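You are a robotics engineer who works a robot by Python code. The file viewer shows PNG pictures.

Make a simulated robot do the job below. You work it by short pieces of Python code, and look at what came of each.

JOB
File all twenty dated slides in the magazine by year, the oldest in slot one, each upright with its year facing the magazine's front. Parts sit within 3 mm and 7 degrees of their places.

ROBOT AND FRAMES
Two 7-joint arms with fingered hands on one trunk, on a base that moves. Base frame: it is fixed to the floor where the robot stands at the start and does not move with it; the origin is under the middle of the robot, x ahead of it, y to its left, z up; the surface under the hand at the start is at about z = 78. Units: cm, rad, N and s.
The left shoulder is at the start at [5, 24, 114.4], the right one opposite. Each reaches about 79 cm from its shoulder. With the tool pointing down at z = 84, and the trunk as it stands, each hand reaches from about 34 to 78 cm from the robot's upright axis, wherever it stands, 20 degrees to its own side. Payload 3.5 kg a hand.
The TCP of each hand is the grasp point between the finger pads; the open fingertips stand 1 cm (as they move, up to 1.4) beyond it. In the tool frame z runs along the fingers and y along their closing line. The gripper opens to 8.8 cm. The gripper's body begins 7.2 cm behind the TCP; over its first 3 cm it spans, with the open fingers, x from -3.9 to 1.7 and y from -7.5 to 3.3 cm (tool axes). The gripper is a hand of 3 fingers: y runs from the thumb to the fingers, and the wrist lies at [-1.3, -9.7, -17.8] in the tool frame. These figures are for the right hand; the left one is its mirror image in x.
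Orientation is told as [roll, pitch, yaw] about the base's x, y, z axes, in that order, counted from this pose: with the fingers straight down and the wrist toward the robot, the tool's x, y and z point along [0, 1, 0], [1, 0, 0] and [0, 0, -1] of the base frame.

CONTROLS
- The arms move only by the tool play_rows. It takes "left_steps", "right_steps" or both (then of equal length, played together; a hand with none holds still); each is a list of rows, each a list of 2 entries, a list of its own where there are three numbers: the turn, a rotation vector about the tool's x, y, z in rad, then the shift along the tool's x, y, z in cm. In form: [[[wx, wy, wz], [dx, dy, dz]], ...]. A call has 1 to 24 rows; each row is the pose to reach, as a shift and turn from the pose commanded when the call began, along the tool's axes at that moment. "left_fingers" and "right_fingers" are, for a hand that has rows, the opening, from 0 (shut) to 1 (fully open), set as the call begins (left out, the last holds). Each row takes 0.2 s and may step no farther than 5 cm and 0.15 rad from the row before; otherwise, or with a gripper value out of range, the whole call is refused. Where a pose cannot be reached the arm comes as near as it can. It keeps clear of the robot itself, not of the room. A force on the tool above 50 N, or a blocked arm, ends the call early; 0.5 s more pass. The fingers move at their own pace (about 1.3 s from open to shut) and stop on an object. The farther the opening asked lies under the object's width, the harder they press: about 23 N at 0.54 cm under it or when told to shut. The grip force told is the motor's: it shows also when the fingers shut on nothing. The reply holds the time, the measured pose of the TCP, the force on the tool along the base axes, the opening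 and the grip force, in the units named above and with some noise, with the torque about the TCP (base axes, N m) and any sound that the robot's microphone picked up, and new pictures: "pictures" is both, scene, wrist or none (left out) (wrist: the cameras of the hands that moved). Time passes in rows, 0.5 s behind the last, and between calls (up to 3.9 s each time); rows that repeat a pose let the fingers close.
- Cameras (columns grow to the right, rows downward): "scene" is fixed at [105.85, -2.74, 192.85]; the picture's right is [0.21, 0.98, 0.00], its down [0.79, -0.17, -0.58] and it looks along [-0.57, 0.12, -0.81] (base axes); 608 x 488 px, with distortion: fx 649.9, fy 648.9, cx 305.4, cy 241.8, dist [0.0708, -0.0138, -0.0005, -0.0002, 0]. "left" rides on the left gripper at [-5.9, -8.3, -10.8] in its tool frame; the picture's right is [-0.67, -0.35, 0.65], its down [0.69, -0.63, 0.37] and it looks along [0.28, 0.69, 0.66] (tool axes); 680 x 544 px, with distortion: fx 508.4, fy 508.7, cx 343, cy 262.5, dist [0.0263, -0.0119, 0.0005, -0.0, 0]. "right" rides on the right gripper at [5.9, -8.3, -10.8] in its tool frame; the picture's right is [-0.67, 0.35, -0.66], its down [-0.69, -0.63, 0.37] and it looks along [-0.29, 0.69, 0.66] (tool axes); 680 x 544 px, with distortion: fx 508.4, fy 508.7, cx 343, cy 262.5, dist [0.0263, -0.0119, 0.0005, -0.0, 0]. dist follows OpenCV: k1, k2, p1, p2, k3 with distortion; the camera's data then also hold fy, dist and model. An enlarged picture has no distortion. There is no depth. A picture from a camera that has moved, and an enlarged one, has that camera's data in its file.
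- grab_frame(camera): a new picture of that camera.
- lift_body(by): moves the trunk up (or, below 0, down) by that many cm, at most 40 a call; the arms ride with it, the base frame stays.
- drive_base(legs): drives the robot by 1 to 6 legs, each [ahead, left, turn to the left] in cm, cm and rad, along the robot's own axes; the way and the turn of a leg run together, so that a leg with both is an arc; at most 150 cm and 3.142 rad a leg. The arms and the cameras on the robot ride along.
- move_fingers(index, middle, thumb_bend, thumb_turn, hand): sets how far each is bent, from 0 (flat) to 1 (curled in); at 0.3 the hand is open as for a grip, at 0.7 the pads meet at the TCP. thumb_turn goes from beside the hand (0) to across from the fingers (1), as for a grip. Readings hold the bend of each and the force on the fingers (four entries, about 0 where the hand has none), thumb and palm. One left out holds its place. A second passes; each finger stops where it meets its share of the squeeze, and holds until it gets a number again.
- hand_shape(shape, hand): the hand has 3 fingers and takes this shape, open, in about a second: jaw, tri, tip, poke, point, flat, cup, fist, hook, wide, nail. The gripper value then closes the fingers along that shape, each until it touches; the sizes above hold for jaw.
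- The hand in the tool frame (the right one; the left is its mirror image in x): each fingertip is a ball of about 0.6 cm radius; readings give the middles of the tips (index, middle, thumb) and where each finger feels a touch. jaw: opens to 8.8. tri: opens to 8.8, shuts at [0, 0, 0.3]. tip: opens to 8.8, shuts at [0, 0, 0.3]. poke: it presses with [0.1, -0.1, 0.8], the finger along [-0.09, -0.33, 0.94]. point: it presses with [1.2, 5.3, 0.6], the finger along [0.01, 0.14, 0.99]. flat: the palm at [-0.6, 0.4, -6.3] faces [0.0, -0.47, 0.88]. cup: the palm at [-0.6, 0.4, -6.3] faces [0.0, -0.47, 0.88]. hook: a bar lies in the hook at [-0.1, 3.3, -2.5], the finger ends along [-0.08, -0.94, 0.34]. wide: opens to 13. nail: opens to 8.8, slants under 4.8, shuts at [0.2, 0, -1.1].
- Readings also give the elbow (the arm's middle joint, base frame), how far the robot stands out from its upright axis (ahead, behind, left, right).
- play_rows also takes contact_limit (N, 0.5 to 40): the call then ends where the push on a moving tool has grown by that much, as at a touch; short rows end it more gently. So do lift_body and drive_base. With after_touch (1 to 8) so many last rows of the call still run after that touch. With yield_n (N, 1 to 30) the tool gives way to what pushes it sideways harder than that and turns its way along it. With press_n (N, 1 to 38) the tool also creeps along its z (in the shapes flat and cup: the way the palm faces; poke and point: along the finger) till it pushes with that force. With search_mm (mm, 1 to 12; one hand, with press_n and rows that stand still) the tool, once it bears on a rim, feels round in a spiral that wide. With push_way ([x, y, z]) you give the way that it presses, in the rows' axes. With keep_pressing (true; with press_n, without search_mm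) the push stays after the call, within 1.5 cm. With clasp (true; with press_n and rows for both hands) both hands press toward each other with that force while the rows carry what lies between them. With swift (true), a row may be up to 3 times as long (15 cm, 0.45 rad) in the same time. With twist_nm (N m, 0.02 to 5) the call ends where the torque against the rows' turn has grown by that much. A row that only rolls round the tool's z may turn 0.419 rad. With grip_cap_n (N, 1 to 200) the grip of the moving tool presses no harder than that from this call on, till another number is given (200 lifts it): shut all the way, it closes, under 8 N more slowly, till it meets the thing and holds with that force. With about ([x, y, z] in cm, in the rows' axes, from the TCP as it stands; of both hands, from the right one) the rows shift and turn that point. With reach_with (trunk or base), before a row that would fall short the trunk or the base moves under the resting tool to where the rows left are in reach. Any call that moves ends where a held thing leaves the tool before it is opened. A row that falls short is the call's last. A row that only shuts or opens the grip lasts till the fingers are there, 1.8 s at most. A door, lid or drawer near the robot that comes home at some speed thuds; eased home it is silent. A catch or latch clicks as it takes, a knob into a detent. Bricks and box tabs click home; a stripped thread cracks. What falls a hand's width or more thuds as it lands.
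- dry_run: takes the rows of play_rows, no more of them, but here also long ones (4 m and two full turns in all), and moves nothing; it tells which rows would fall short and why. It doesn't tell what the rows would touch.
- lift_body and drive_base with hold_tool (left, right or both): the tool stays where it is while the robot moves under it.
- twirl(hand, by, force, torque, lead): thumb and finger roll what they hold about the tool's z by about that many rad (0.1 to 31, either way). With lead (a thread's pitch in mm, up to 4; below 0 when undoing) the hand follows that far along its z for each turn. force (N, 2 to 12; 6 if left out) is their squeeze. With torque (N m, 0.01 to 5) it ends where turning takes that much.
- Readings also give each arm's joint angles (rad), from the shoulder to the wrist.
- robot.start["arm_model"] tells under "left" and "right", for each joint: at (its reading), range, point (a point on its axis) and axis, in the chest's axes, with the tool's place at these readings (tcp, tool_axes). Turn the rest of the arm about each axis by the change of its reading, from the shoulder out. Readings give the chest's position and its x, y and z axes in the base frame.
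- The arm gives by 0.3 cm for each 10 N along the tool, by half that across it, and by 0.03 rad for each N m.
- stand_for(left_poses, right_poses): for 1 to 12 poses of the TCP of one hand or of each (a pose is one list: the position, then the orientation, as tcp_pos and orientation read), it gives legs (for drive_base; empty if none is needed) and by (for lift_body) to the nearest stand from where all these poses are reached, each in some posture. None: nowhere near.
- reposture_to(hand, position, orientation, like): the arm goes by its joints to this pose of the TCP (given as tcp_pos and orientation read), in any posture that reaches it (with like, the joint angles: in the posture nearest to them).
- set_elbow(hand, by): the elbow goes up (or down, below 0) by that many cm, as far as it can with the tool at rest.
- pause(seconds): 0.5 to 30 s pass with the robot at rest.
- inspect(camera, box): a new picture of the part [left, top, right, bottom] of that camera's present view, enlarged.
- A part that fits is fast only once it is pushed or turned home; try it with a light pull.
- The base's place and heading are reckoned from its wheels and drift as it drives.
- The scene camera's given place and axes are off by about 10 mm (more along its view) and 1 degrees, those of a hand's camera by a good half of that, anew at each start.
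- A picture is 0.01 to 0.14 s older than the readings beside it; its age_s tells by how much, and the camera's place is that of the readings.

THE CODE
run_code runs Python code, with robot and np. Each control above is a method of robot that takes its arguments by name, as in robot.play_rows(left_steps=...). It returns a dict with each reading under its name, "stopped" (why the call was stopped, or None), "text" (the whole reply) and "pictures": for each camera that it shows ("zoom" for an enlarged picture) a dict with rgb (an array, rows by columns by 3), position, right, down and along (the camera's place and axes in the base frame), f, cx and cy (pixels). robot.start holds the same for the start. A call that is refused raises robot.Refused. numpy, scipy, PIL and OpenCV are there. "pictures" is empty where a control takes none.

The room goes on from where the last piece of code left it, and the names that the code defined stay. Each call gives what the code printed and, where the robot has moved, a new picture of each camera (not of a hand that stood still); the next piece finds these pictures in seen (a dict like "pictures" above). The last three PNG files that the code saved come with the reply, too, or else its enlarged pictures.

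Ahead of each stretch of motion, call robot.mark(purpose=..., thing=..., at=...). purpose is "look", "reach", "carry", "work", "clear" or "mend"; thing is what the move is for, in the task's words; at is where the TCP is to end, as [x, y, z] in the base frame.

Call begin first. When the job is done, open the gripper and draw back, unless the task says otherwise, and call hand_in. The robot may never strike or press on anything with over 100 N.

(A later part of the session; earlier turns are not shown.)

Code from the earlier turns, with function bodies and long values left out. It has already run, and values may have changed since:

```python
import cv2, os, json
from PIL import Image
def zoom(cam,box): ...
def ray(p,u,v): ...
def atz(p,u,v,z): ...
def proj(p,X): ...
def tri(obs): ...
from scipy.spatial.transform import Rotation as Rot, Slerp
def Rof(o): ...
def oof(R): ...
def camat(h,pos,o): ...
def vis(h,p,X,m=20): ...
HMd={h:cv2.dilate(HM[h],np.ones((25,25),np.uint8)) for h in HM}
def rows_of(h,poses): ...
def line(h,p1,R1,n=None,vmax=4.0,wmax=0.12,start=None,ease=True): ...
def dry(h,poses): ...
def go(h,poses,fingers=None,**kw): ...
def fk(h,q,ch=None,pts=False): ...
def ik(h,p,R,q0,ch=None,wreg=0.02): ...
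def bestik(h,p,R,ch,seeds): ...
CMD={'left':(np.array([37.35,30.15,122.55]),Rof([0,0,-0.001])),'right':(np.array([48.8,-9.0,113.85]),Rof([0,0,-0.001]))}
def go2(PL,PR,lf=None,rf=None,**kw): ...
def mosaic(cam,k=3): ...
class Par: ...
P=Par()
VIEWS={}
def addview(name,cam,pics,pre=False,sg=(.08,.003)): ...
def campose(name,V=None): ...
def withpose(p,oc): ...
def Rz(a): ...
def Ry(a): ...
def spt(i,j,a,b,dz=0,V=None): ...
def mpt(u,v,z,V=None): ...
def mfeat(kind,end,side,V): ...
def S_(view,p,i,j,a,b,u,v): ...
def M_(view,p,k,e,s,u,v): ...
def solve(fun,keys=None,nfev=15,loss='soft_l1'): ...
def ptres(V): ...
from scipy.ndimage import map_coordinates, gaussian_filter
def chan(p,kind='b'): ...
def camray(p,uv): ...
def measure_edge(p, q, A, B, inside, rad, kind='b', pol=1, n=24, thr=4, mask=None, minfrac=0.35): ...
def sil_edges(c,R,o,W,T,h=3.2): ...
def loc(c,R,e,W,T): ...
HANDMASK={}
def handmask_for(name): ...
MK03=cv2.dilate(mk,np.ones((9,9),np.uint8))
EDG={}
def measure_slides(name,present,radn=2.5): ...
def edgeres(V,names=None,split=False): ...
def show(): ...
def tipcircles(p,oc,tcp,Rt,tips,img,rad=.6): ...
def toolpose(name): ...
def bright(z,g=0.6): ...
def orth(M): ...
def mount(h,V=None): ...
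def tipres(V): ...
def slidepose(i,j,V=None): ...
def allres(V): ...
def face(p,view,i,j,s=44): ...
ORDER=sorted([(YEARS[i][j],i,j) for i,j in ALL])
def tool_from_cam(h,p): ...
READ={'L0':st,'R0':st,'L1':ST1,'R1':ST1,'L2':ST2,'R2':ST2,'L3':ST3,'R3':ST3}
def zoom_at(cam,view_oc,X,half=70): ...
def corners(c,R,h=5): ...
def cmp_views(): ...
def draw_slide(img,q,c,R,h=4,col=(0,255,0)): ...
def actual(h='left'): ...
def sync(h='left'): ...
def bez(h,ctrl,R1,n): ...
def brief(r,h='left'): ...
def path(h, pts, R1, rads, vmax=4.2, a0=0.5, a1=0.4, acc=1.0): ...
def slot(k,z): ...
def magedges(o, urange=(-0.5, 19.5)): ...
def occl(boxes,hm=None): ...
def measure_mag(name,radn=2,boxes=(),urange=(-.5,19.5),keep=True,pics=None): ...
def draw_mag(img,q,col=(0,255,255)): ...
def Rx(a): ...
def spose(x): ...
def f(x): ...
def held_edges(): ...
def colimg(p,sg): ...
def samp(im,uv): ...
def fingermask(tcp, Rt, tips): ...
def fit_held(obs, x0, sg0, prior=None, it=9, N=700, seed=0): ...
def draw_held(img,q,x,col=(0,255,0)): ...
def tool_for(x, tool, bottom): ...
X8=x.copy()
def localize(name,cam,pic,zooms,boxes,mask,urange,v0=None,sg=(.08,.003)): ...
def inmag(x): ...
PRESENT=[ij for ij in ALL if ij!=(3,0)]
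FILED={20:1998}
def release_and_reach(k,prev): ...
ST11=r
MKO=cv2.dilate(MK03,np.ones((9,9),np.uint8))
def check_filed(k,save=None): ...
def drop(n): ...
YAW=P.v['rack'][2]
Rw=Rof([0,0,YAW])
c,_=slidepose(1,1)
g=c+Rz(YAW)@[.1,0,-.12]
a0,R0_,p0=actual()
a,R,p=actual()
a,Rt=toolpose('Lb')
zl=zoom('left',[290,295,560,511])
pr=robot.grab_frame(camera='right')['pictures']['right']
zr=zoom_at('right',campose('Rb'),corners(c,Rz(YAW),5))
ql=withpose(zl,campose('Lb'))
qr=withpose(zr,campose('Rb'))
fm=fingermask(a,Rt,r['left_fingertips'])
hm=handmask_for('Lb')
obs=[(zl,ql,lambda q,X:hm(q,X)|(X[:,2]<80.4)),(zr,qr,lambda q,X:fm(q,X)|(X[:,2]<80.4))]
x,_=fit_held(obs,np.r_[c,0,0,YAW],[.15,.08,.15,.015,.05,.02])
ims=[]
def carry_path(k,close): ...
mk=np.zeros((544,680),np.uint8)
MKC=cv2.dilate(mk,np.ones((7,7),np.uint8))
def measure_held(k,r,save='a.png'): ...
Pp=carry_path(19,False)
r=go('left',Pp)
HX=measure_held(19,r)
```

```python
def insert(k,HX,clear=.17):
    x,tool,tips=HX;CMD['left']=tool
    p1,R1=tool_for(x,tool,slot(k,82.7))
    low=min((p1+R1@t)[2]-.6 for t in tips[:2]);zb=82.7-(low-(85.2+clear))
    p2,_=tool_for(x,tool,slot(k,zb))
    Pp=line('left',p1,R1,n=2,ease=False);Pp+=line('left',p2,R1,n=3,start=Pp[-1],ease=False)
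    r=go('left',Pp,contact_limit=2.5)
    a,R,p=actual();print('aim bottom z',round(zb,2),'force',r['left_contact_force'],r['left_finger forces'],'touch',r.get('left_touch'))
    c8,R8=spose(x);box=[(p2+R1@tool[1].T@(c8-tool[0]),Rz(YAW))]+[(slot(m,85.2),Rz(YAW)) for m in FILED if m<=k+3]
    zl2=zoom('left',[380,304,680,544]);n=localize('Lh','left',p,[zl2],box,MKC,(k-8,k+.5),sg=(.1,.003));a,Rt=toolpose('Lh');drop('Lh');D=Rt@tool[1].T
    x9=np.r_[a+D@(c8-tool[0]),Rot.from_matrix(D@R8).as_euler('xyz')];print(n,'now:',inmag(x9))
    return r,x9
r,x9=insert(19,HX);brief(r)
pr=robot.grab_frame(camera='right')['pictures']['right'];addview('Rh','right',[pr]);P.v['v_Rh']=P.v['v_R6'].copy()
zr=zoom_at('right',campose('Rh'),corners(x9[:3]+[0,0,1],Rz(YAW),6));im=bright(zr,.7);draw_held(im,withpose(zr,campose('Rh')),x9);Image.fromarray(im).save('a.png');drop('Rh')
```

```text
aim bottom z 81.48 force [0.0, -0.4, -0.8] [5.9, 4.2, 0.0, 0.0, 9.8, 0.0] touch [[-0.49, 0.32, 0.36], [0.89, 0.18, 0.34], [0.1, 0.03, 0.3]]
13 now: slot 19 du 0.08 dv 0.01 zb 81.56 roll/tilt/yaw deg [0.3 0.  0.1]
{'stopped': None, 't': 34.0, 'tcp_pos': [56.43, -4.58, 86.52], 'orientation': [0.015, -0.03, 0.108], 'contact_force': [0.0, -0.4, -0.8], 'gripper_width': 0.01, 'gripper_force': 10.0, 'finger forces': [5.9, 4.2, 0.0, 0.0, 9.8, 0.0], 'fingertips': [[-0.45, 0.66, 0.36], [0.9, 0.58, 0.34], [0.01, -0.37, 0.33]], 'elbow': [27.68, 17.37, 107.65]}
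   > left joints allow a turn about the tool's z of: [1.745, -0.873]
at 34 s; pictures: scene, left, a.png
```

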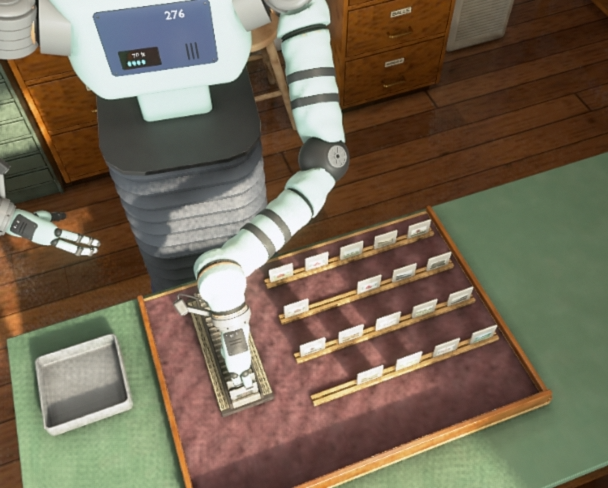

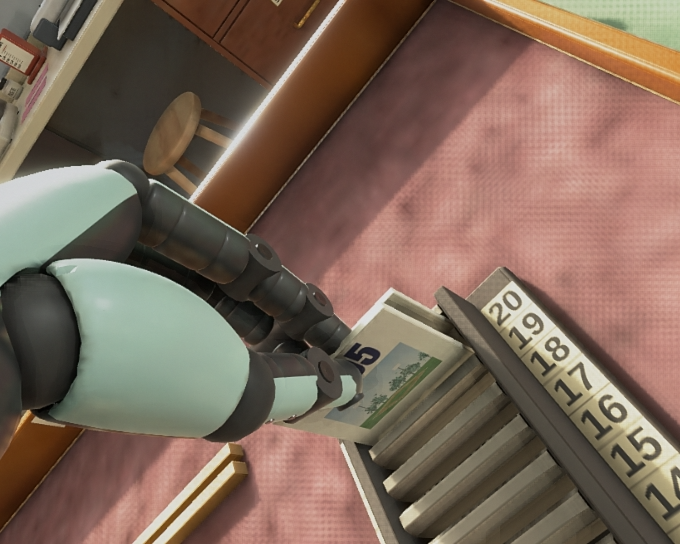

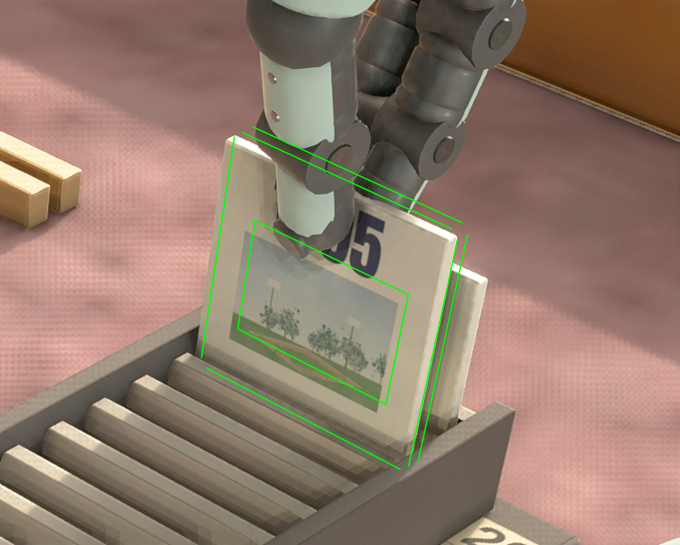

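```python
a,R,p=actual();print('cam-derived',a,oof(R),'cmd',CMD['left'][0],oof(CMD['left'][1]))
k=19;box=[spose(x9),(slot(20,85.2),Rz(YAW))]
zl=zoom('left',[285,290,565,514]);zl2=zoom('left',[380,304,680,544])
n=localize('Lh','left',p,[zl2],box,MKC,(k-8,k+.5),sg=(.1,.003));print(n,P.v['v_Lh'],P.sd['v_Lh']);print([(m['nm'],np.round(m['off'],1)) for m in EDG['Lh']])
n2=localize('Rh','right',pr,[zr],box,HMd['right'],(-.5,k-.5),P.v['v_R6'],sg=(.05,.002));print(n2,P.v['v_Rh'],P.v['v_R6'],pr['position'],VIEWS['R6']['pics'][0]['position'])
a,Rt=toolpose('Lh');ql=withpose(zl,campose('Lh'));qr=withpose(zr,campose('Rh'));fm=fingermask(a,Rt,r['left_fingertips']);hm=handmask_for('Lh')
obs=[(zl,ql,lambda q,X:hm(q,X)|(X[:,2]<82.5)),(zr,qr,lambda q,X:fm(q,X)|(X[:,2]<82.5))]
x,_=fit_held(obs,x9,[.15,.1,.1,.015,.04,.02]);print(inmag(x),Rt.T@(x[:3]-a))
im=bright(zl2,.7);draw_mag(im,withpose(zl2,campose('Lh')));draw_held(im,withpose(zl2,campose('Lh')),x);Image.fromarray(im).save('a.png')
im=bright(zr,.7);draw_mag(im,qr);draw_held(im,qr,x);Image.fromarray(im).save('b.png')
drop('Lh');drop('Rh')
```

```text
cam-derived [56.575 -4.673 86.454] [ 0.017 -0.03   0.105] cmd [56.553 -4.612 86.318] [ 0.02  -0.031  0.106]
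13 [ 0.06   0.059 -0.052  0.008  0.     0.003] [0.019 0.015 0.036 0.002 0.003 0.001]
[('labi-1', array([0.3, 0.2])), ('wo-1', array([0.3, 0.4])), ('labo-1', array([-0.2, -0.2])), ('labi-1', array([0.2, 0.1])), ('wo-1', array([ 0.2, -0.3])), ('divnear', array([-1.5, -0.7])), ('divnear', array([-0.3,  0.6])), ('labo-1', array([0.1, 0.2])), ('labi-1', array([0.6, 0.4])), ('wo-1', array([0.1, 0.2])), ('labo-1', array([0.3, 0.3])), ('labi-1', array([0.3, 0.2])), ('wo-1', array([ 0.2, -0. ]))]
15 [ 0.015  0.115  0.011 -0.001  0.    -0.   ] [-0.008  0.093 -0.024 -0.003  0.001  0.002] [ 21.53 -36.11 110.04] [ 21.59 -36.05 110.  ]
slot 19 du -0.32 dv -0.19 zb 81.71 roll/tilt/yaw deg [ 0.1 -0.4 -0.7] [-0.153 -0.368 -0.32 ]
at 34 s; pictures: a.png, b.png
```

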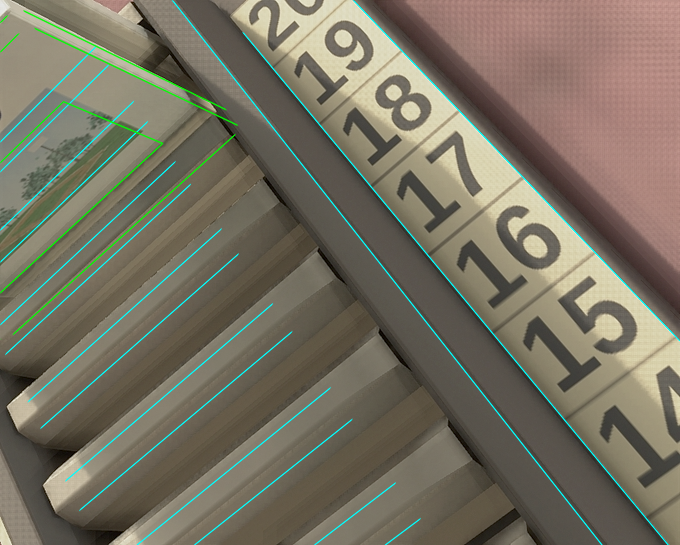

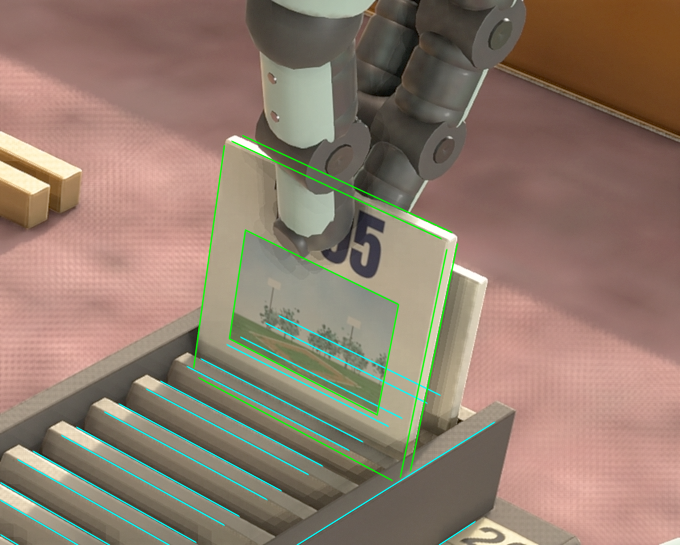

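```python
def label_lines(name,boxes,urange,pics=None,wide=True):
    oc=campose(name);out=[];zb=P.v['mdim'][4];m=P.v['mag'];Z=Rz(m[2]);O=np.array([m[0],m[1],0]);l=Z.T@(oc[0]-O);mf=occl(boxes,handmask_for(name))
    sides=[s for s in (1,-1) if s*l[1]>2.6]
    for p in (pics or VIEWS[name]['pics']):
        q=withpose(p,oc);g=np.log(chan(p,'g')+10);H,W=g.shape
        for s in sides:
            us=np.arange(-.6,.601,.01);vs=s*np.linspace(3.42,4.78,14);prof={}
            for k in range(1,20):
                if not urange[0]<=k-.5<=urange[1]:continue
                U,Vv=np.meshgrid((k-.5)*m[3]+us,vs);X=O+np.stack([U.ravel(),Vv.ravel(),np.full(U.size,zb)],1)@Z.T
                if ((X-oc[0])@oc[1][:,2]).min()<3:continue
                if p['f']/np.linalg.norm(X[0]-oc[0])<19:continue
                uv=proj(q,X);ok=((uv[:,0]>8)&(uv[:,0]<W-8)&(uv[:,1]>8)&(uv[:,1]<H-8)&~mf(q,X)).reshape(U.shape)[:,25:-25].all(1)
                if ok.sum()<11:continue
                I=map_coordinates(g,[uv[:,1],uv[:,0]],order=1,mode='nearest').reshape(U.shape)
                d=8;rid=np.minimum(I[:,:-2*d],I[:,2*d:])-I[:,d:-d];prof[k]=(np.clip(rid,-.05,.25),ok)
            if not prof:continue
            uu=us[8:-8];comb=sum(np.percentile(r[ok],30,axis=0) for r,ok in prof.values())
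            lim=np.abs(uu)<(.42 if wide else .1);u0=uu[lim][np.argmax(comb[lim])]
            for k,(r,ok) in prof.items():
                pts=[]
                for sl in (slice(0,7),slice(7,14)):
                    y=np.median(r[sl][ok[sl]],axis=0);w=np.abs(uu-u0)<.075
                    if y[w].max()<.03:break
                    ww=np.clip(y-.5*y[w].max(),0,None)*w;pts.append(proj(q,mpt((k-.5)*m[3]+(ww*uu).sum()/ww.sum(),vs[sl][ok[sl]].mean(),zb))[0])
                if len(pts)==2:
                    fn=lambda V,k=k,s=s:(mpt((k-.5)*V['mag'][3]+V['mlab'][1],s*3.4,V['mdim'][4],V),mpt((k-.5)*V['mag'][3]+V['mlab'][1],s*4.8,V['mdim'][4],V))
                    out.append(dict(fn=fn,nm='line',pts=np.array(pts),rays=camray(p,pts),pic=p,sig=(.25 if p['f']>700 else .4)/508,off=[u0,u0]))
    return out
# tie the label lines to the dividers in the well lit views
for n in ('L8','L9','R0','R3','R8'):
    L=label_lines(n,[(X8[:3],Rz(YAW))] if n[1] in '89' else [],(-.5,19.5));EDG[n]=[m for m in EDG[n] if m.get('nm')!='line']+L;print(n,len(L),set(round(m['off'][0],2) for m in L))
drop('L9');drop('R9')
s=solve(allres,nfev=5);print(P.v['mlab'],P.v['mag'],P.v['mdim'],P.v['m_left'],P.v['rack'],P.v['sdim'])
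def localize(name,cam,pic,zooms,boxes,mask,urange,v0=None,sg=(.12,.003)):
    addview(name,cam,[pic]+zooms,sg=sg);HANDMASK[name]=mask
    if v0 is not None:P.v['v_'+name]=v0.copy();P.p0['v_'+name]=v0.copy()
    for it,rad in enumerate((5,3,1.3) if cam=='left' else (2,1.3)):
        measure_mag(name,rad,boxes,urange,keep=False)
        if cam=='left':
            if it<2:EDG[name]=[m for m in EDG[name] if m['nm'][:3]!='div' and (it or m['nm'][:3]=='lab')]
            EDG[name]+=label_lines(name,boxes,urange,wide=it<2)
        if EDG[name]: solve(lambda V:edgeres(V,[name]),keys=['v_'+name],nfev=8)
    r=np.abs(edgeres(P.v,[name])) if EDG[name] else [99]
    return len(EDG[name]),sum(m['nm']=='line' for m in EDG[name]),round(float(np.median(r)),2)
n=localize('Lh','left',p,[zl2],box,MKC,(k-8,k+.5));print(n,P.v['v_Lh'],P.sd['v_Lh'])
n2=localize('Rh','right',pr,[zr],box,HMd['right'],(-.5,k-.5),P.v['v_R6'],sg=(.05,.002))
a,Rt=toolpose('Lh');ql=withpose(zl,campose('Lh'));qr=withpose(zr,campose('Rh'));fm=fingermask(a,Rt,r['left_fingertips']);hm=handmask_for('Lh')
obs=[(zl,ql,lambda q,X:hm(q,X)|(X[:,2]<82.5)),(zr,qr,lambda q,X:fm(q,X)|(X[:,2]<82.5))]
x,_=fit_held(obs,x9-[.2,0,0,0,0,0],[.15,.1,.1,.015,.04,.02]);print(inmag(x),Rt.T@(x[:3]-a),a,oof(Rt));TOOLN=(a,Rt);XN=x
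im=bright(zl2,.7);draw_mag(im,withpose(zl2,campose('Lh')));draw_held(im,withpose(zl2,campose('Lh')),x);Image.fromarray(im).save('a.png')
im=bright(zr,.7);draw_mag(im,qr);draw_held(im,qr,x);Image.fromarray(im).save('b.png')
drop('Lh');drop('Rh')
```

```text
L8 8 {np.float64(-0.07)}
L9 6 {np.float64(0.0)}
R0 11 {np.float64(-0.08)}
R3 4 {np.float64(-0.03)}
R8 0 set()
[ 3.269 -0.082] [35.207 -7.728  0.146  1.202] [82.429  3.196  2.76   0.376 80.259  4.885 82.102  0.209  2.583] [ 0.549 -0.376 -0.002 -0.009  0.007  0.002] [33.414  7.014  0.146  9.022  7.82 ] [ 4.993  0.295 84.201]
(31, 9, 0.71) [-0.135  0.032 -0.044  0.008 -0.003  0.004] [0.009 0.008 0.017 0.001 0.002 0.001]
slot 19 du -0.09 dv 0.00 zb 81.55 roll/tilt/yaw deg [ 0.1  0.2 -0.2] [ 0.039  0.109 -0.133] [56.44  -4.641 86.41 ] [ 0.024 -0.034  0.108]
at 34 s; pictures: a.png, b.png
```

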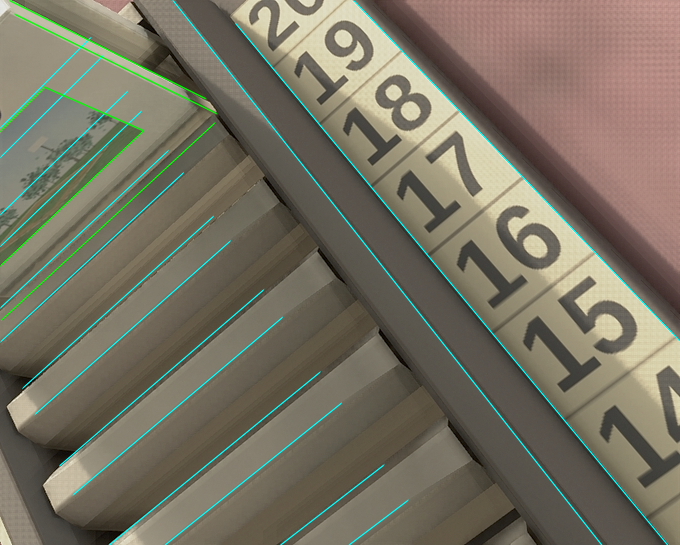

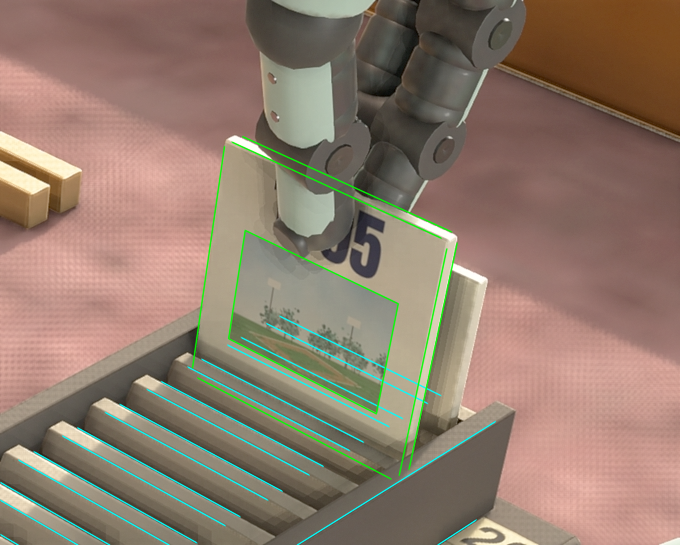

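```python
FILED[19]=1995
r=release_and_reach(18,1995);brief(r)
x=check_filed(19,'a.png');print(inmag(x))
```

```text
{'stopped': None, 't': 39.0, 'tcp_pos': [56.68, 34.27, 86.42], 'orientation': [-0.002, 0.004, 0.156], 'contact_force': [0.5, 0.4, -0.2], 'gripper_width': 2.58, 'gripper_force': 0.0, 'finger forces': [0.1, 0.1, 0.1, 0.0, 0.0, 0.0], 'fingertips': [[-0.52, 1.91, 0.29], [0.96, 1.94, 0.4], [0.04, -1.98, 0.17]], 'elbow': [19.82, 38.9, 113.32]}
   > left joints allow a turn about the tool's z of: [0.175, -1.745]
slot 19 du 0.01 dv -0.04 zb 80.16 roll/tilt/yaw deg [-0.5  0.1 -0.5]
at 39 s; pictures: scene, left, a.png
```

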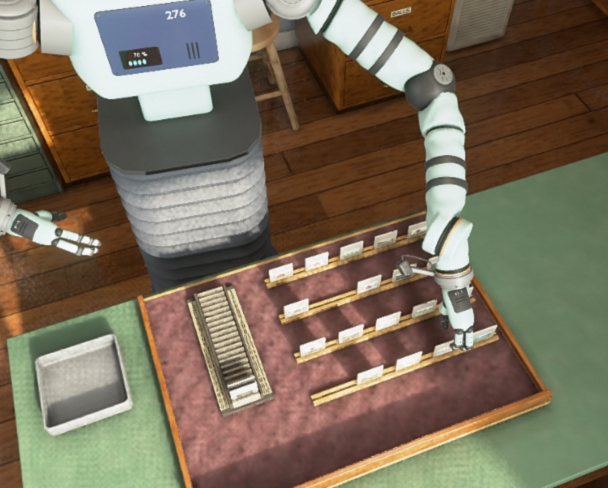

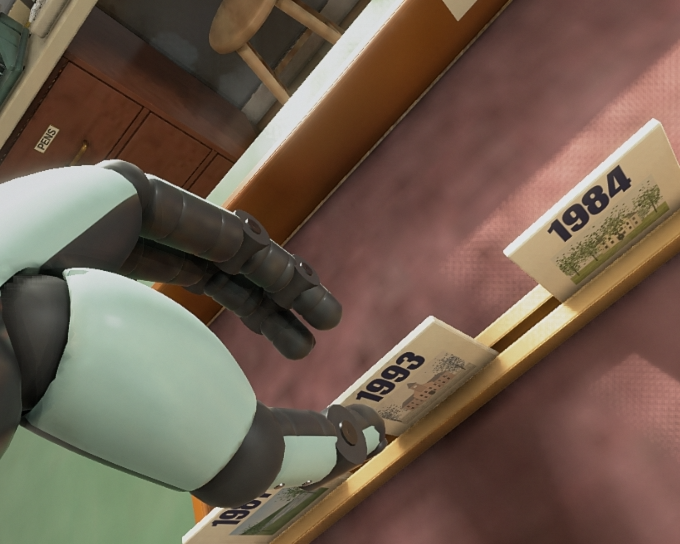

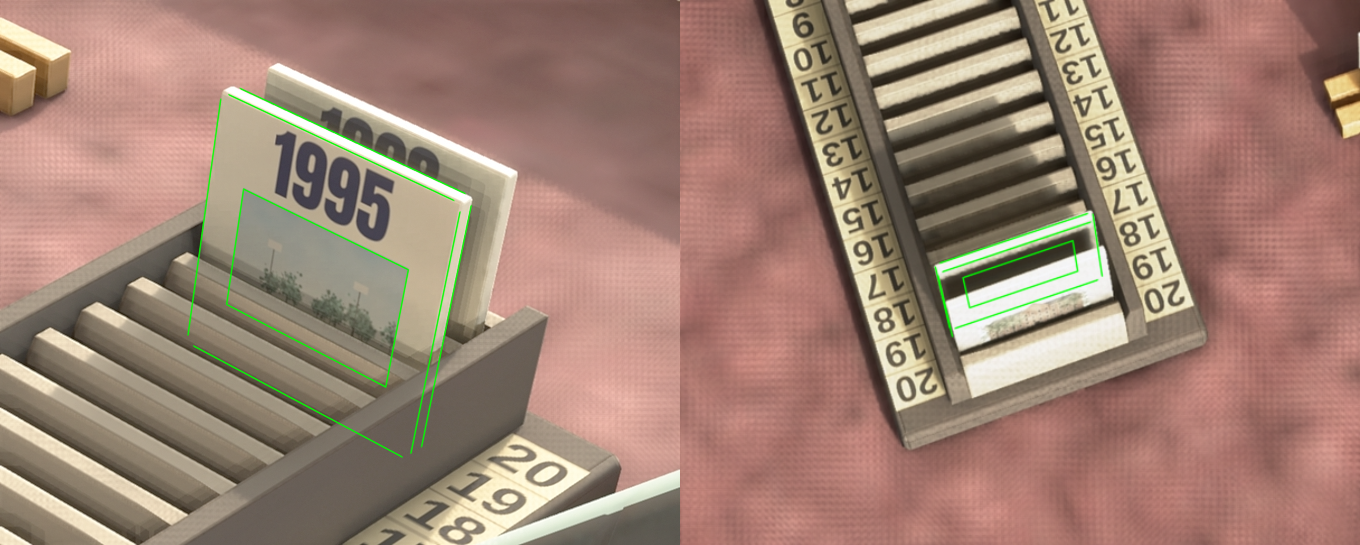

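```python
def hover_fix(k,save='b.png'):
    yr,i,j=ORDER[k-1];a,R,p=actual();c,Rs=slidepose(i,j)
    addview('La','left',[p],sg=(.06,.003));HANDMASK['La']=MKO
    zl=zoom('left',[300,290,560,498]);hm=handmask_for('La');ql=withpose(zl,campose('La'))
    x0=np.r_[c,0,0,P.v['rack'][2]]
    F=[fit_held([(zl,ql,lambda q,X:hm(q,X)|(X[:,2]<80.45))],x0,[.17,.17,.17,.004,.004,.004],seed=s,N=500) for s in range(2)];x,scv=max(F,key=lambda f:f[1])
    d=c-x[:3];P.v['v_La'][:3]=d;P.p0['v_La'][:3]=d
    n=measure_slides('La',PRESENT,2)
    if n:solve(lambda V:edgeres(V,['La']),keys=['v_La'])
    tool=toolpose('La');print('hover',yr,'cem',d,np.ptp([f[0][:3] for f in F],axis=0),'edges',n,P.v['v_La'],'tcp-slide',Rs.T@(tool[0]-c))
    im=bright(zl,.7);draw_held(im,withpose(zl,campose('La')),x0);drop('La')
    Image.fromarray(cv2.resize(im,None,fx=.6,fy=.6,interpolation=cv2.INTER_AREA)).save(save)
    return tool,np.abs(d).max()<.4
def pick_and_carry(k,tool):
    yr,i,j=ORDER[k-1];c,Rs=slidepose(i,j);CMD['left']=tool;g=c+Rs@[.03,0,-.17]
    robot.mark(purpose='reach',thing=f'slide {yr}',at=g.tolist())
    r=go('left',line('left',g,Rof([0,0,P.v['rack'][2]]),n=3))
    if r['stopped']:return r
    sync();Pp=carry_path(k,True);t=dry('left',Pp)
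    if 'every row' not in t: print(t);return None
    robot.mark(purpose='carry',thing=f'slide {yr} to slot {k}',at=slot(k,86.4).tolist())
    r=go('left',Pp,fingers=0.0,grip_cap_n=10);PRESENT.remove((i,j));return r
tool,ok=hover_fix(18)
if ok:
    r=pick_and_carry(18,tool);brief(r);print(r.get('left_touch'));HX=measure_held(18,r)
```

```text
hover 1993 cem [-0.139 -0.013  0.084] [0.001 0.002 0.   ] edges 4 [-0.098  0.039 -0.018  0.    -0.001 -0.   ] tcp-slide [-0.269  0.335  2.031]
{'stopped': None, 't': 45.0, 'tcp_pos': [55.66, -4.94, 88.38], 'orientation': [0.002, 0.008, 0.151], 'contact_force': [0.0, 0.6, 0.5], 'gripper_width': 0.0, 'gripper_force': 10.1, 'finger forces': [5.9, 3.6, 0.0, 0.0, 9.7, 0.1], 'fingertips': [[-0.54, 0.25, 0.32], [0.91, 0.26, 0.33], [0.03, -0.82, 0.22]], 'elbow': [28.63, 18.12, 108.88]}
   > left joints allow a turn about the tool's z of: [1.92, -1.047]
[[-0.49, -0.17, 0.27], [0.94, -0.1, 0.29], [0.02, -0.4, 0.21]]
edges (35, 9, 0.64) (19, 0, 0.45) vL [ 0.062 -0.215 -0.037  0.007 -0.003  0.   ] score 793 spread [0.001 0.001 0.002] top in tool [ 0.046 -0.264 -0.24 ] yaw by tips 0.145 0.169
slot 18 du -0.53 dv -0.08 zb 83.52 roll/tilt/yaw deg [1.2 4.2 1.3]
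at 45 s; pictures: scene, left, b.png, a.png
```

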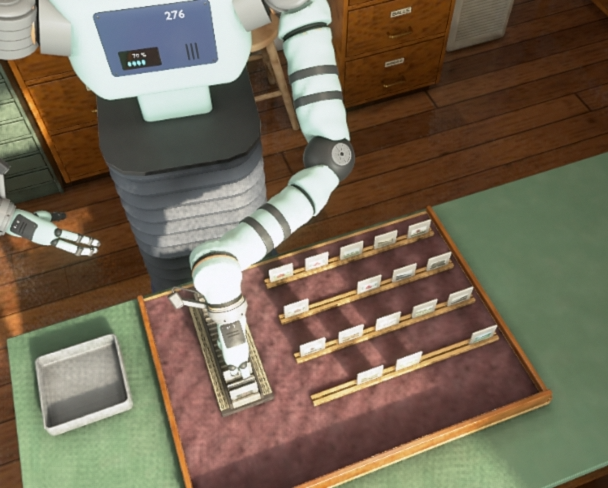

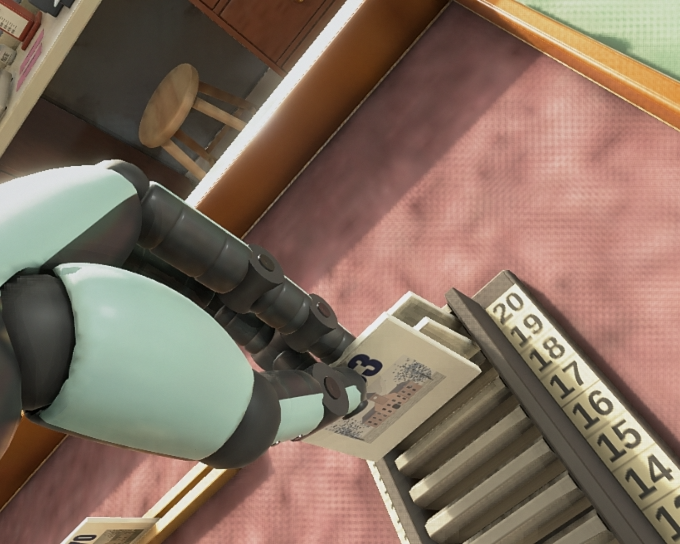

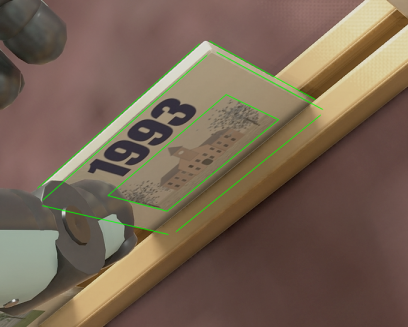

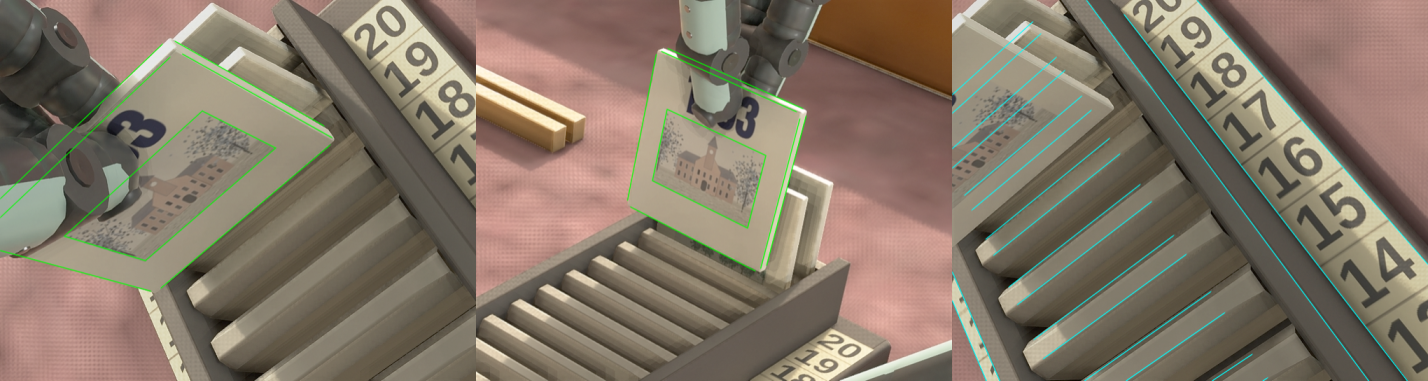

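```python
def uvz(x):
    c,R=spose(x);m=P.v['mag'];Z=Rz(-m[2]);b=Z@(c+R@[0,0,-5]-[m[0],m[1],0]);return b,np.degrees(Rot.from_matrix(Z@R).as_euler('xyz'))
def insert(k,HX,clear=.13):
    x,tool,tips=HX;CMD['left']=tool
    p1,R1=tool_for(x,tool,slot(k,82.75))
    low=min((p1+R1@t)[2]-.6 for t in tips[:2]);zb=82.75-(low-(85.2+clear))
    p2,_=tool_for(x,tool,slot(k,zb))
    Pp=line('left',p1,R1,n=2,ease=False);Pp+=line('left',p2,R1,n=3,start=Pp[-1],ease=False)
    r=go('left',Pp,contact_limit=2.5);print('aim bottom z',round(zb,2),'force',r['left_contact_force'],r['left_finger forces'])
    return (r,)+check_in(k,HX,r)
def check_in(k,HX,r,save='c.png'):
    x,tool,tips=HX;a,R,p=actual();c8,R8=spose(x)
    box=[(a+R@tool[1].T@(c8-tool[0]),Rz(YAW))]+[(slot(m,85.2),Rz(YAW)) for m in FILED if m<=k+3]
    zl=zoom('left',[285,290,565,514]);zl2=zoom('left',[380,304,680,544]);n=localize('Lh','left',p,[zl2],box,MKC,(k-8,k+.5));a,Rt=toolpose('Lh');D=Rt@tool[1].T
    x9=np.r_[a+D@(c8-tool[0]),Rot.from_matrix(D@R8).as_euler('xyz')]
    pr=robot.grab_frame(camera='right')['pictures']['right'];addview('Rh','right',[pr]);P.v['v_Rh']=P.v['v_R6'].copy()
    zr=zoom_at('right',campose('Rh'),corners(x9[:3],Rz(YAW),6));n2=localize('Rh','right',pr,[zr],box,HMd['right'],(-.5,k-.5),P.v['v_R6'],sg=(.05,.002))
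    ql=withpose(zl,campose('Lh'));qr=withpose(zr,campose('Rh'));fm=fingermask(a,Rt,r['left_fingertips']);hm=handmask_for('Lh');hr=handmask_for('Rh')
    obs=[(zl,ql,lambda q,X:hm(q,X)|(X[:,2]<82.5)),(zr,qr,lambda q,X:fm(q,X)|hr(q,X)|(X[:,2]<82.5))]
    xf,_=fit_held(obs,x9,[.07,.07,.07,.01,.025,.012],N=500);print(n,n2,'rigid:',inmag(x9),'\n   fit:',inmag(xf))
    ims=[]
    for p_,q,_ in obs:
        im=bright(p_,.7);draw_held(im,q,xf);ims.append(cv2.resize(im,(680,544)))
    Image.fromarray(cv2.resize(np.hstack(ims),None,fx=.6,fy=.6,interpolation=cv2.INTER_AREA)).save(save);drop('Lh');drop('Rh')
    b,e=uvz(xf);ok=abs(b[0]-(k-1)*P.v['mag'][3])<.2 and abs(b[1])<.17 and b[2]<81.8 and np.abs(e).max()<2.5 and not r['stopped']
    return xf,(a,Rt),ok
r,xf,tl,ok=insert(18,HX);print(ok)
if ok:
    FILED[18]=1993;r=release_and_reach(17,1993);brief(r);print(inmag(check_filed(18,'a.png')))
```

```text
aim bottom z 81.47 force [-0.1, 0.4, 0.6] [5.9, 3.5, 0.1, 0.0, 9.6, 0.1]
(30, 10, 0.69) (17, 0, 0.76) rigid: slot 18 du 0.04 dv -0.02 zb 81.48 roll/tilt/yaw deg [-0.2 -0.1 -0. ] 
   fit: slot 18 du -0.03 dv -0.03 zb 81.47 roll/tilt/yaw deg [-0.2  0.9 -0.3]
True
{'stopped': None, 't': 50.3, 'tcp_pos': [50.29, 17.23, 86.39], 'orientation': [-0.002, -0.002, 0.149], 'contact_force': [-0.2, 0.1, -0.5], 'gripper_width': 2.46, 'gripper_force': 0.0, 'finger forces': [0.0, 0.0, 0.1, 0.0, 0.1, 0.0], 'fingertips': [[-0.52, 1.9, 0.27], [1.01, 1.89, 0.41], [0.0, -1.97, 0.29]], 'elbow': [20.11, 36.76, 110.31]}
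   > left joints allow a turn about the tool's z of: [0.698, -2.094]
slot 18 du -0.01 dv -0.04 zb 80.18 roll/tilt/yaw deg [-0.5  0.4 -0.7]
at 50 s; pictures: scene, left, c.png, a.png
```

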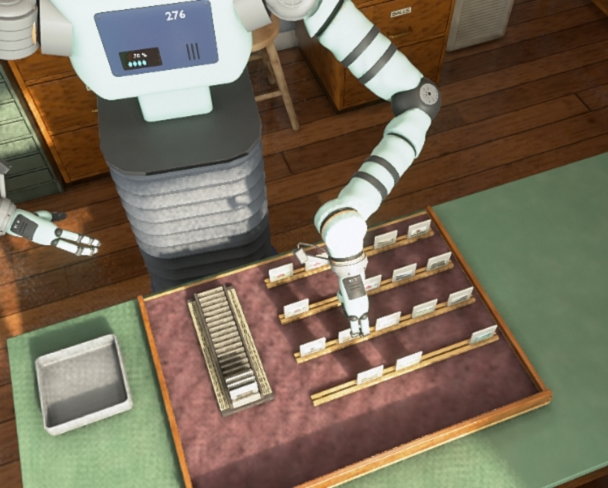

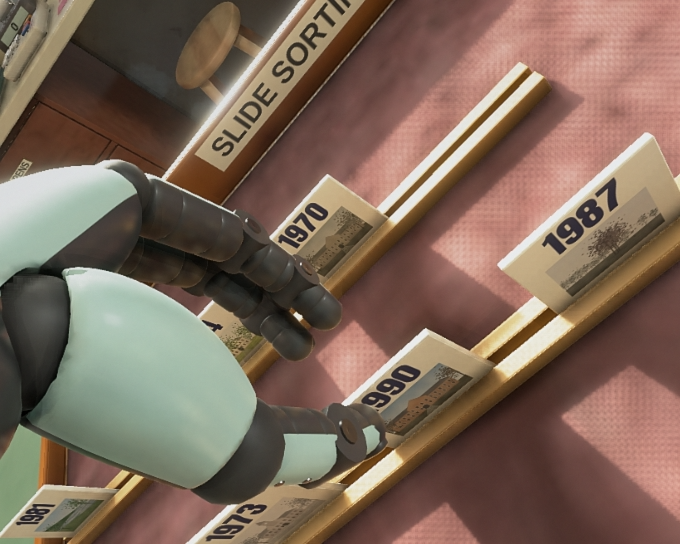

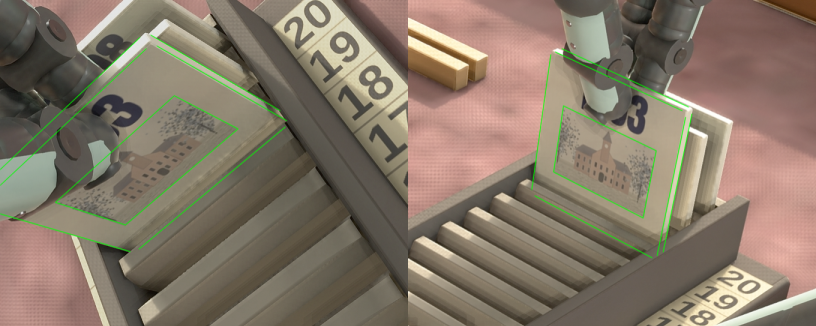

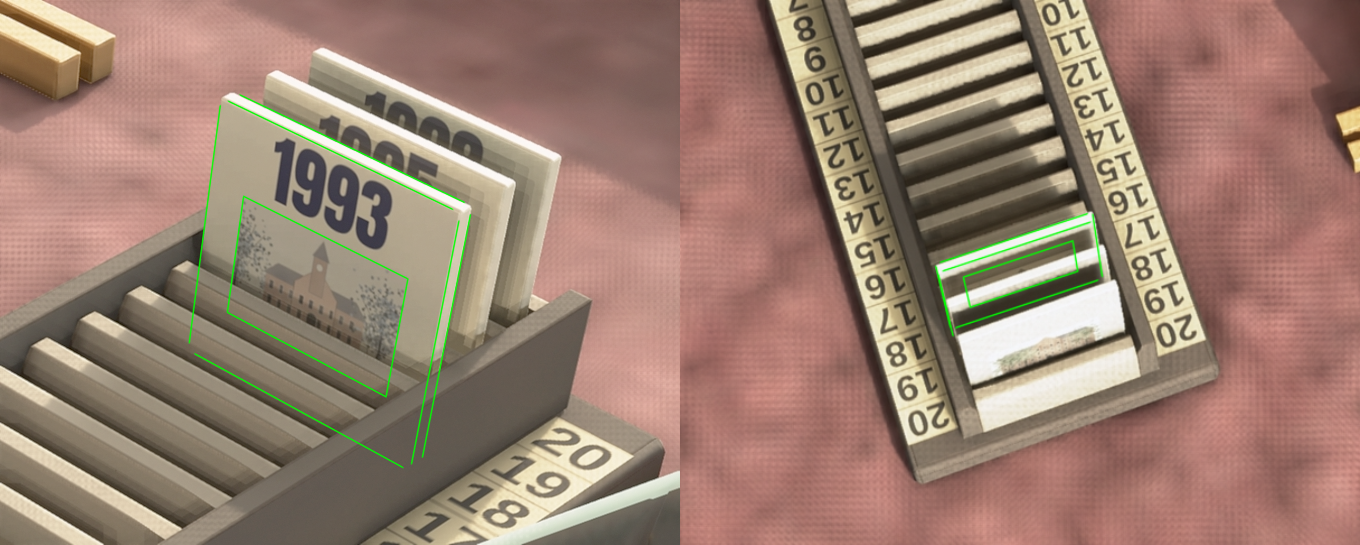

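```python
def cycle(k):
    global r,HX,xf,tl
    yr=ORDER[k-1][0]
    tool,ok=hover_fix(k)
    if not ok:print('hover check failed');return False
    r=pick_and_carry(k,tool)
    if r is None or r['stopped']:print('pick stopped');return False
    print('grip',r['left_finger forces'],'elbow',r['left_elbow'],'q',r['left_joint angles'],[l for l in r['text'].split('\n') if 'sound' in l or 'reach' in l or 'hear' in l])
    if min(r['left_finger forces'][0],r['left_finger forces'][1],r['left_finger forces'][4])<1:print('weak grip');return False
    HX=measure_held(k,r);x,(a,Rt),tips=HX;t=Rt.T@(x[:3]-a);b,e=uvz(x)
    if not(abs(t[0])<.5 and abs(t[1])<.45 and -.55<t[2]<.05 and np.abs(e).max()<7 and abs(b[0]-(k-1)*1.202)<.95):print('held check failed');return False
    r,xf,tl,ok=insert(k,HX)
    if not ok:print('insert check failed');return False
    return finish(k)
def finish(k):
    global r
    yr=ORDER[k-1][0];FILED[k]=yr
    if k==1:return True
    r=release_and_reach(k-1,yr)
    if r is None:return False
    print('t',r['t'],r['stopped'],'elbow',r['left_elbow'],'q',r['left_joint angles'],[l for l in r['text'].split('\n') if 'sound' in l or 'reach' in l or 'hear' in l])
    x=check_filed(k,'d.png');print('SEATED',yr,inmag(x));b,e=uvz(x)
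    return b[2]<80.35 and not r['stopped']
print(cycle(17))
```

```text
hover 1990 cem [-0.176 -0.042 -0.005] [0.001 0.    0.002] edges 8 [-0.13   0.01  -0.108 -0.     0.     0.001] tcp-slide [-0.022 -0.031  2.018]
grip [5.5, 4.0, 0.0, 0.0, 9.5, 0.0] elbow [28.56, 18.72, 108.59] q [0.883, 0.281, -1.028, 1.34, 0.719, -1.595, 1.763] []
edges (32, 9, 0.58) (19, 0, 0.74) vL [ 0.025 -0.164 -0.133  0.008 -0.001  0.   ] score 980 spread [0.004 0.005 0.003] top in tool [ 0.037 -0.118 -0.309] yaw by tips 0.196 0.26
slot 17 du -0.53 dv -0.43 zb 83.59 roll/tilt/yaw deg [-3.   4.1  6.5]
aim bottom z 81.51 force [0.2, 0.3, 0.0] [5.5, 4.0, 0.0, 0.1, 9.5, 0.0]
(30, 9, 0.6) (17, 0, 0.82) rigid: slot 17 du 0.02 dv 0.00 zb 81.45 roll/tilt/yaw deg [-0.5 -0.1  0.4] 
   fit: slot 17 du -0.05 dv -0.02 zb 81.47 roll/tilt/yaw deg [-0.4  0.7  0.1]
t 60.3 None elbow [23.74, 31.33, 108.97] q [0.693, 0.686, -1.0, 1.658, 0.723, -1.443, 1.676] []
SEATED 1990 slot 17 du 0.01 dv -0.01 zb 80.19 roll/tilt/yaw deg [-0.3 -0.1 -0.8]
True
at 60 s; pictures: scene, left, a.png, c.png, d.png
```

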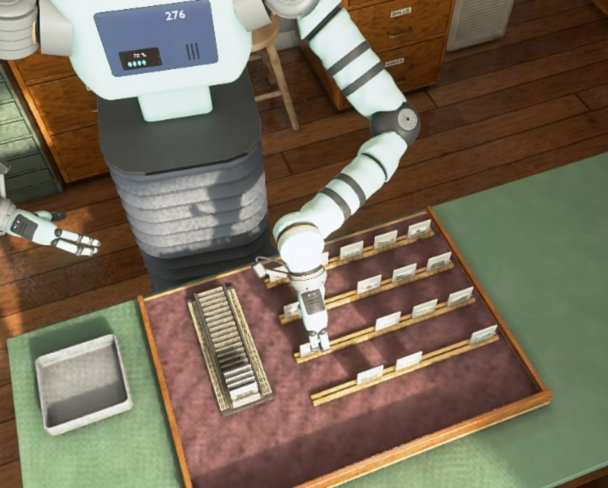

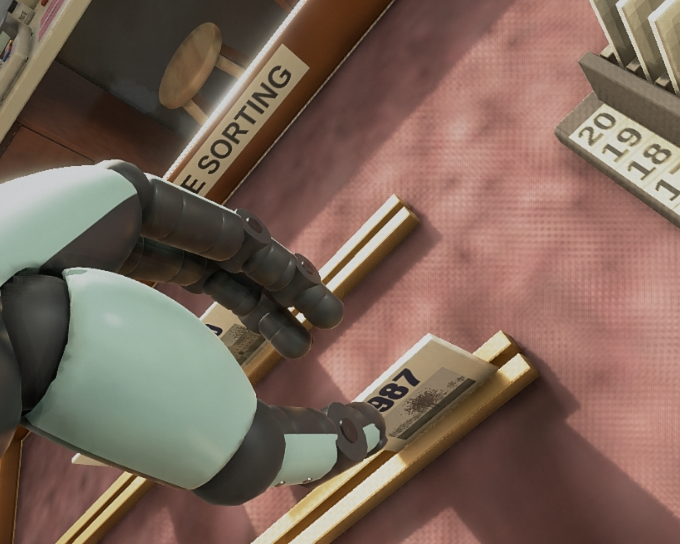

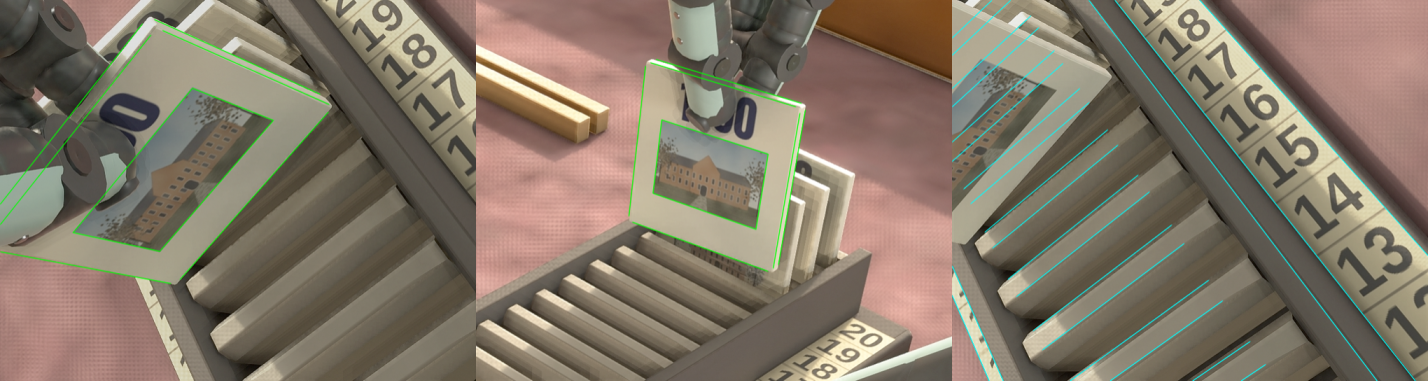

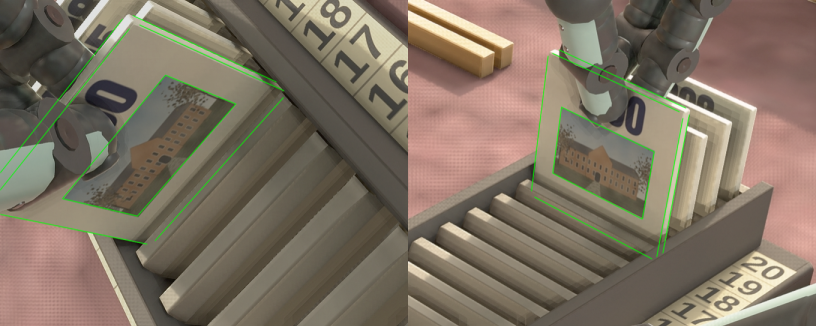

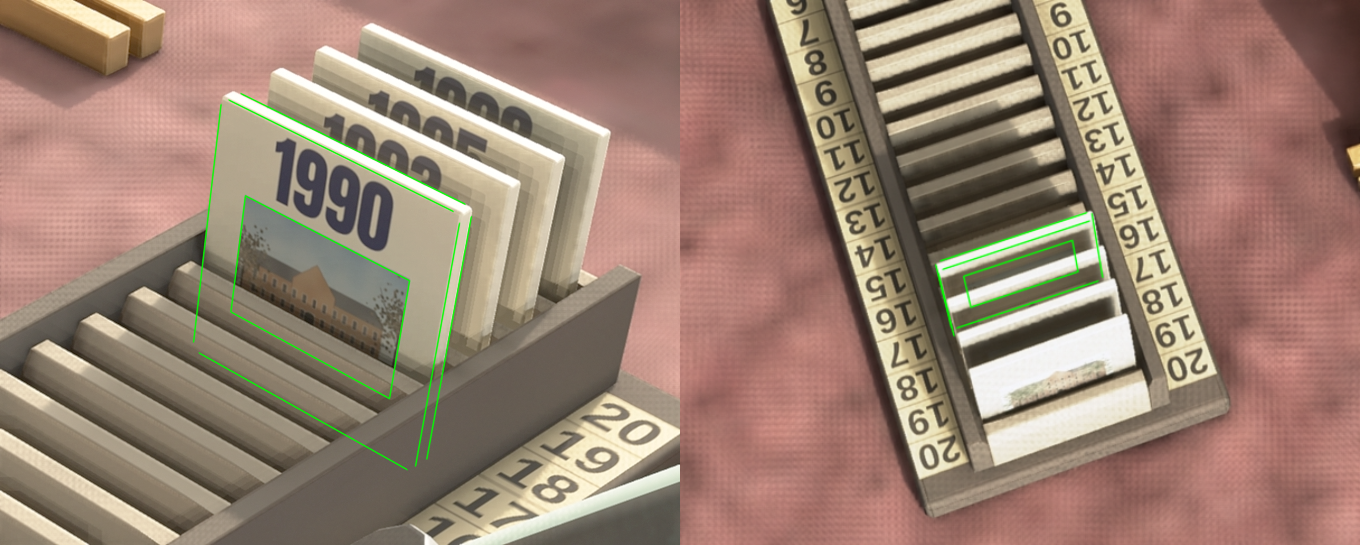

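```python
import inspect as _i
def carry_path(k,close):
    a=CMD['left'][0];Zm=Rz(P.v['mag'][2]);hov=slot(k,88.3)+Zm@[-.15,.1,0];via=slot(k,91.1)+Zm@[-.9,.1,0]
    return ([CMD['left']] if close else [])+path('left',[np.r_[a[:2],91.1],via,hov],Rof([0,0,P.v['mag'][2]]),[(4,6),(2.5,1.5)])
_fit_held=fit_held
def fit_held(obs,x0,sg0,**kw):
    if list(sg0)==[.1,.14,.16,.015,.07,.025]: sg0=[.12,.14,.16,.03,.07,.045];kw['N']=800;kw['it']=10
    return _fit_held(obs,x0,sg0,**kw)
print(cycle(16))
```

```text
hover 1987 cem [-0.017 -0.038  0.084] [0.003 0.002 0.005] edges 2 [-0.029 -0.034  0.078  0.001  0.001 -0.   ] tcp-slide [ 0.086 -0.077  2.177]
grip [6.5, 3.2, 0.0, 0.0, 9.9, 0.1] elbow [28.58, 19.64, 108.77] q [0.878, 0.309, -1.059, 1.41, 0.749, -1.646, 1.827] []
edges (33, 9, 0.5) (16, 0, 0.99) vL [ 0.069 -0.137 -0.148  0.008 -0.002  0.001] score 881 spread [0.    0.001 0.001] top in tool [ 0.062 -0.198  0.072] yaw by tips 0.017 0.08
slot 15 du 0.29 dv 0.19 zb 83.38 roll/tilt/yaw deg [ 0.2  5.7 -3.8]
held check failed
False
at 65 s; pictures: scene, left, b.png, a.png
```

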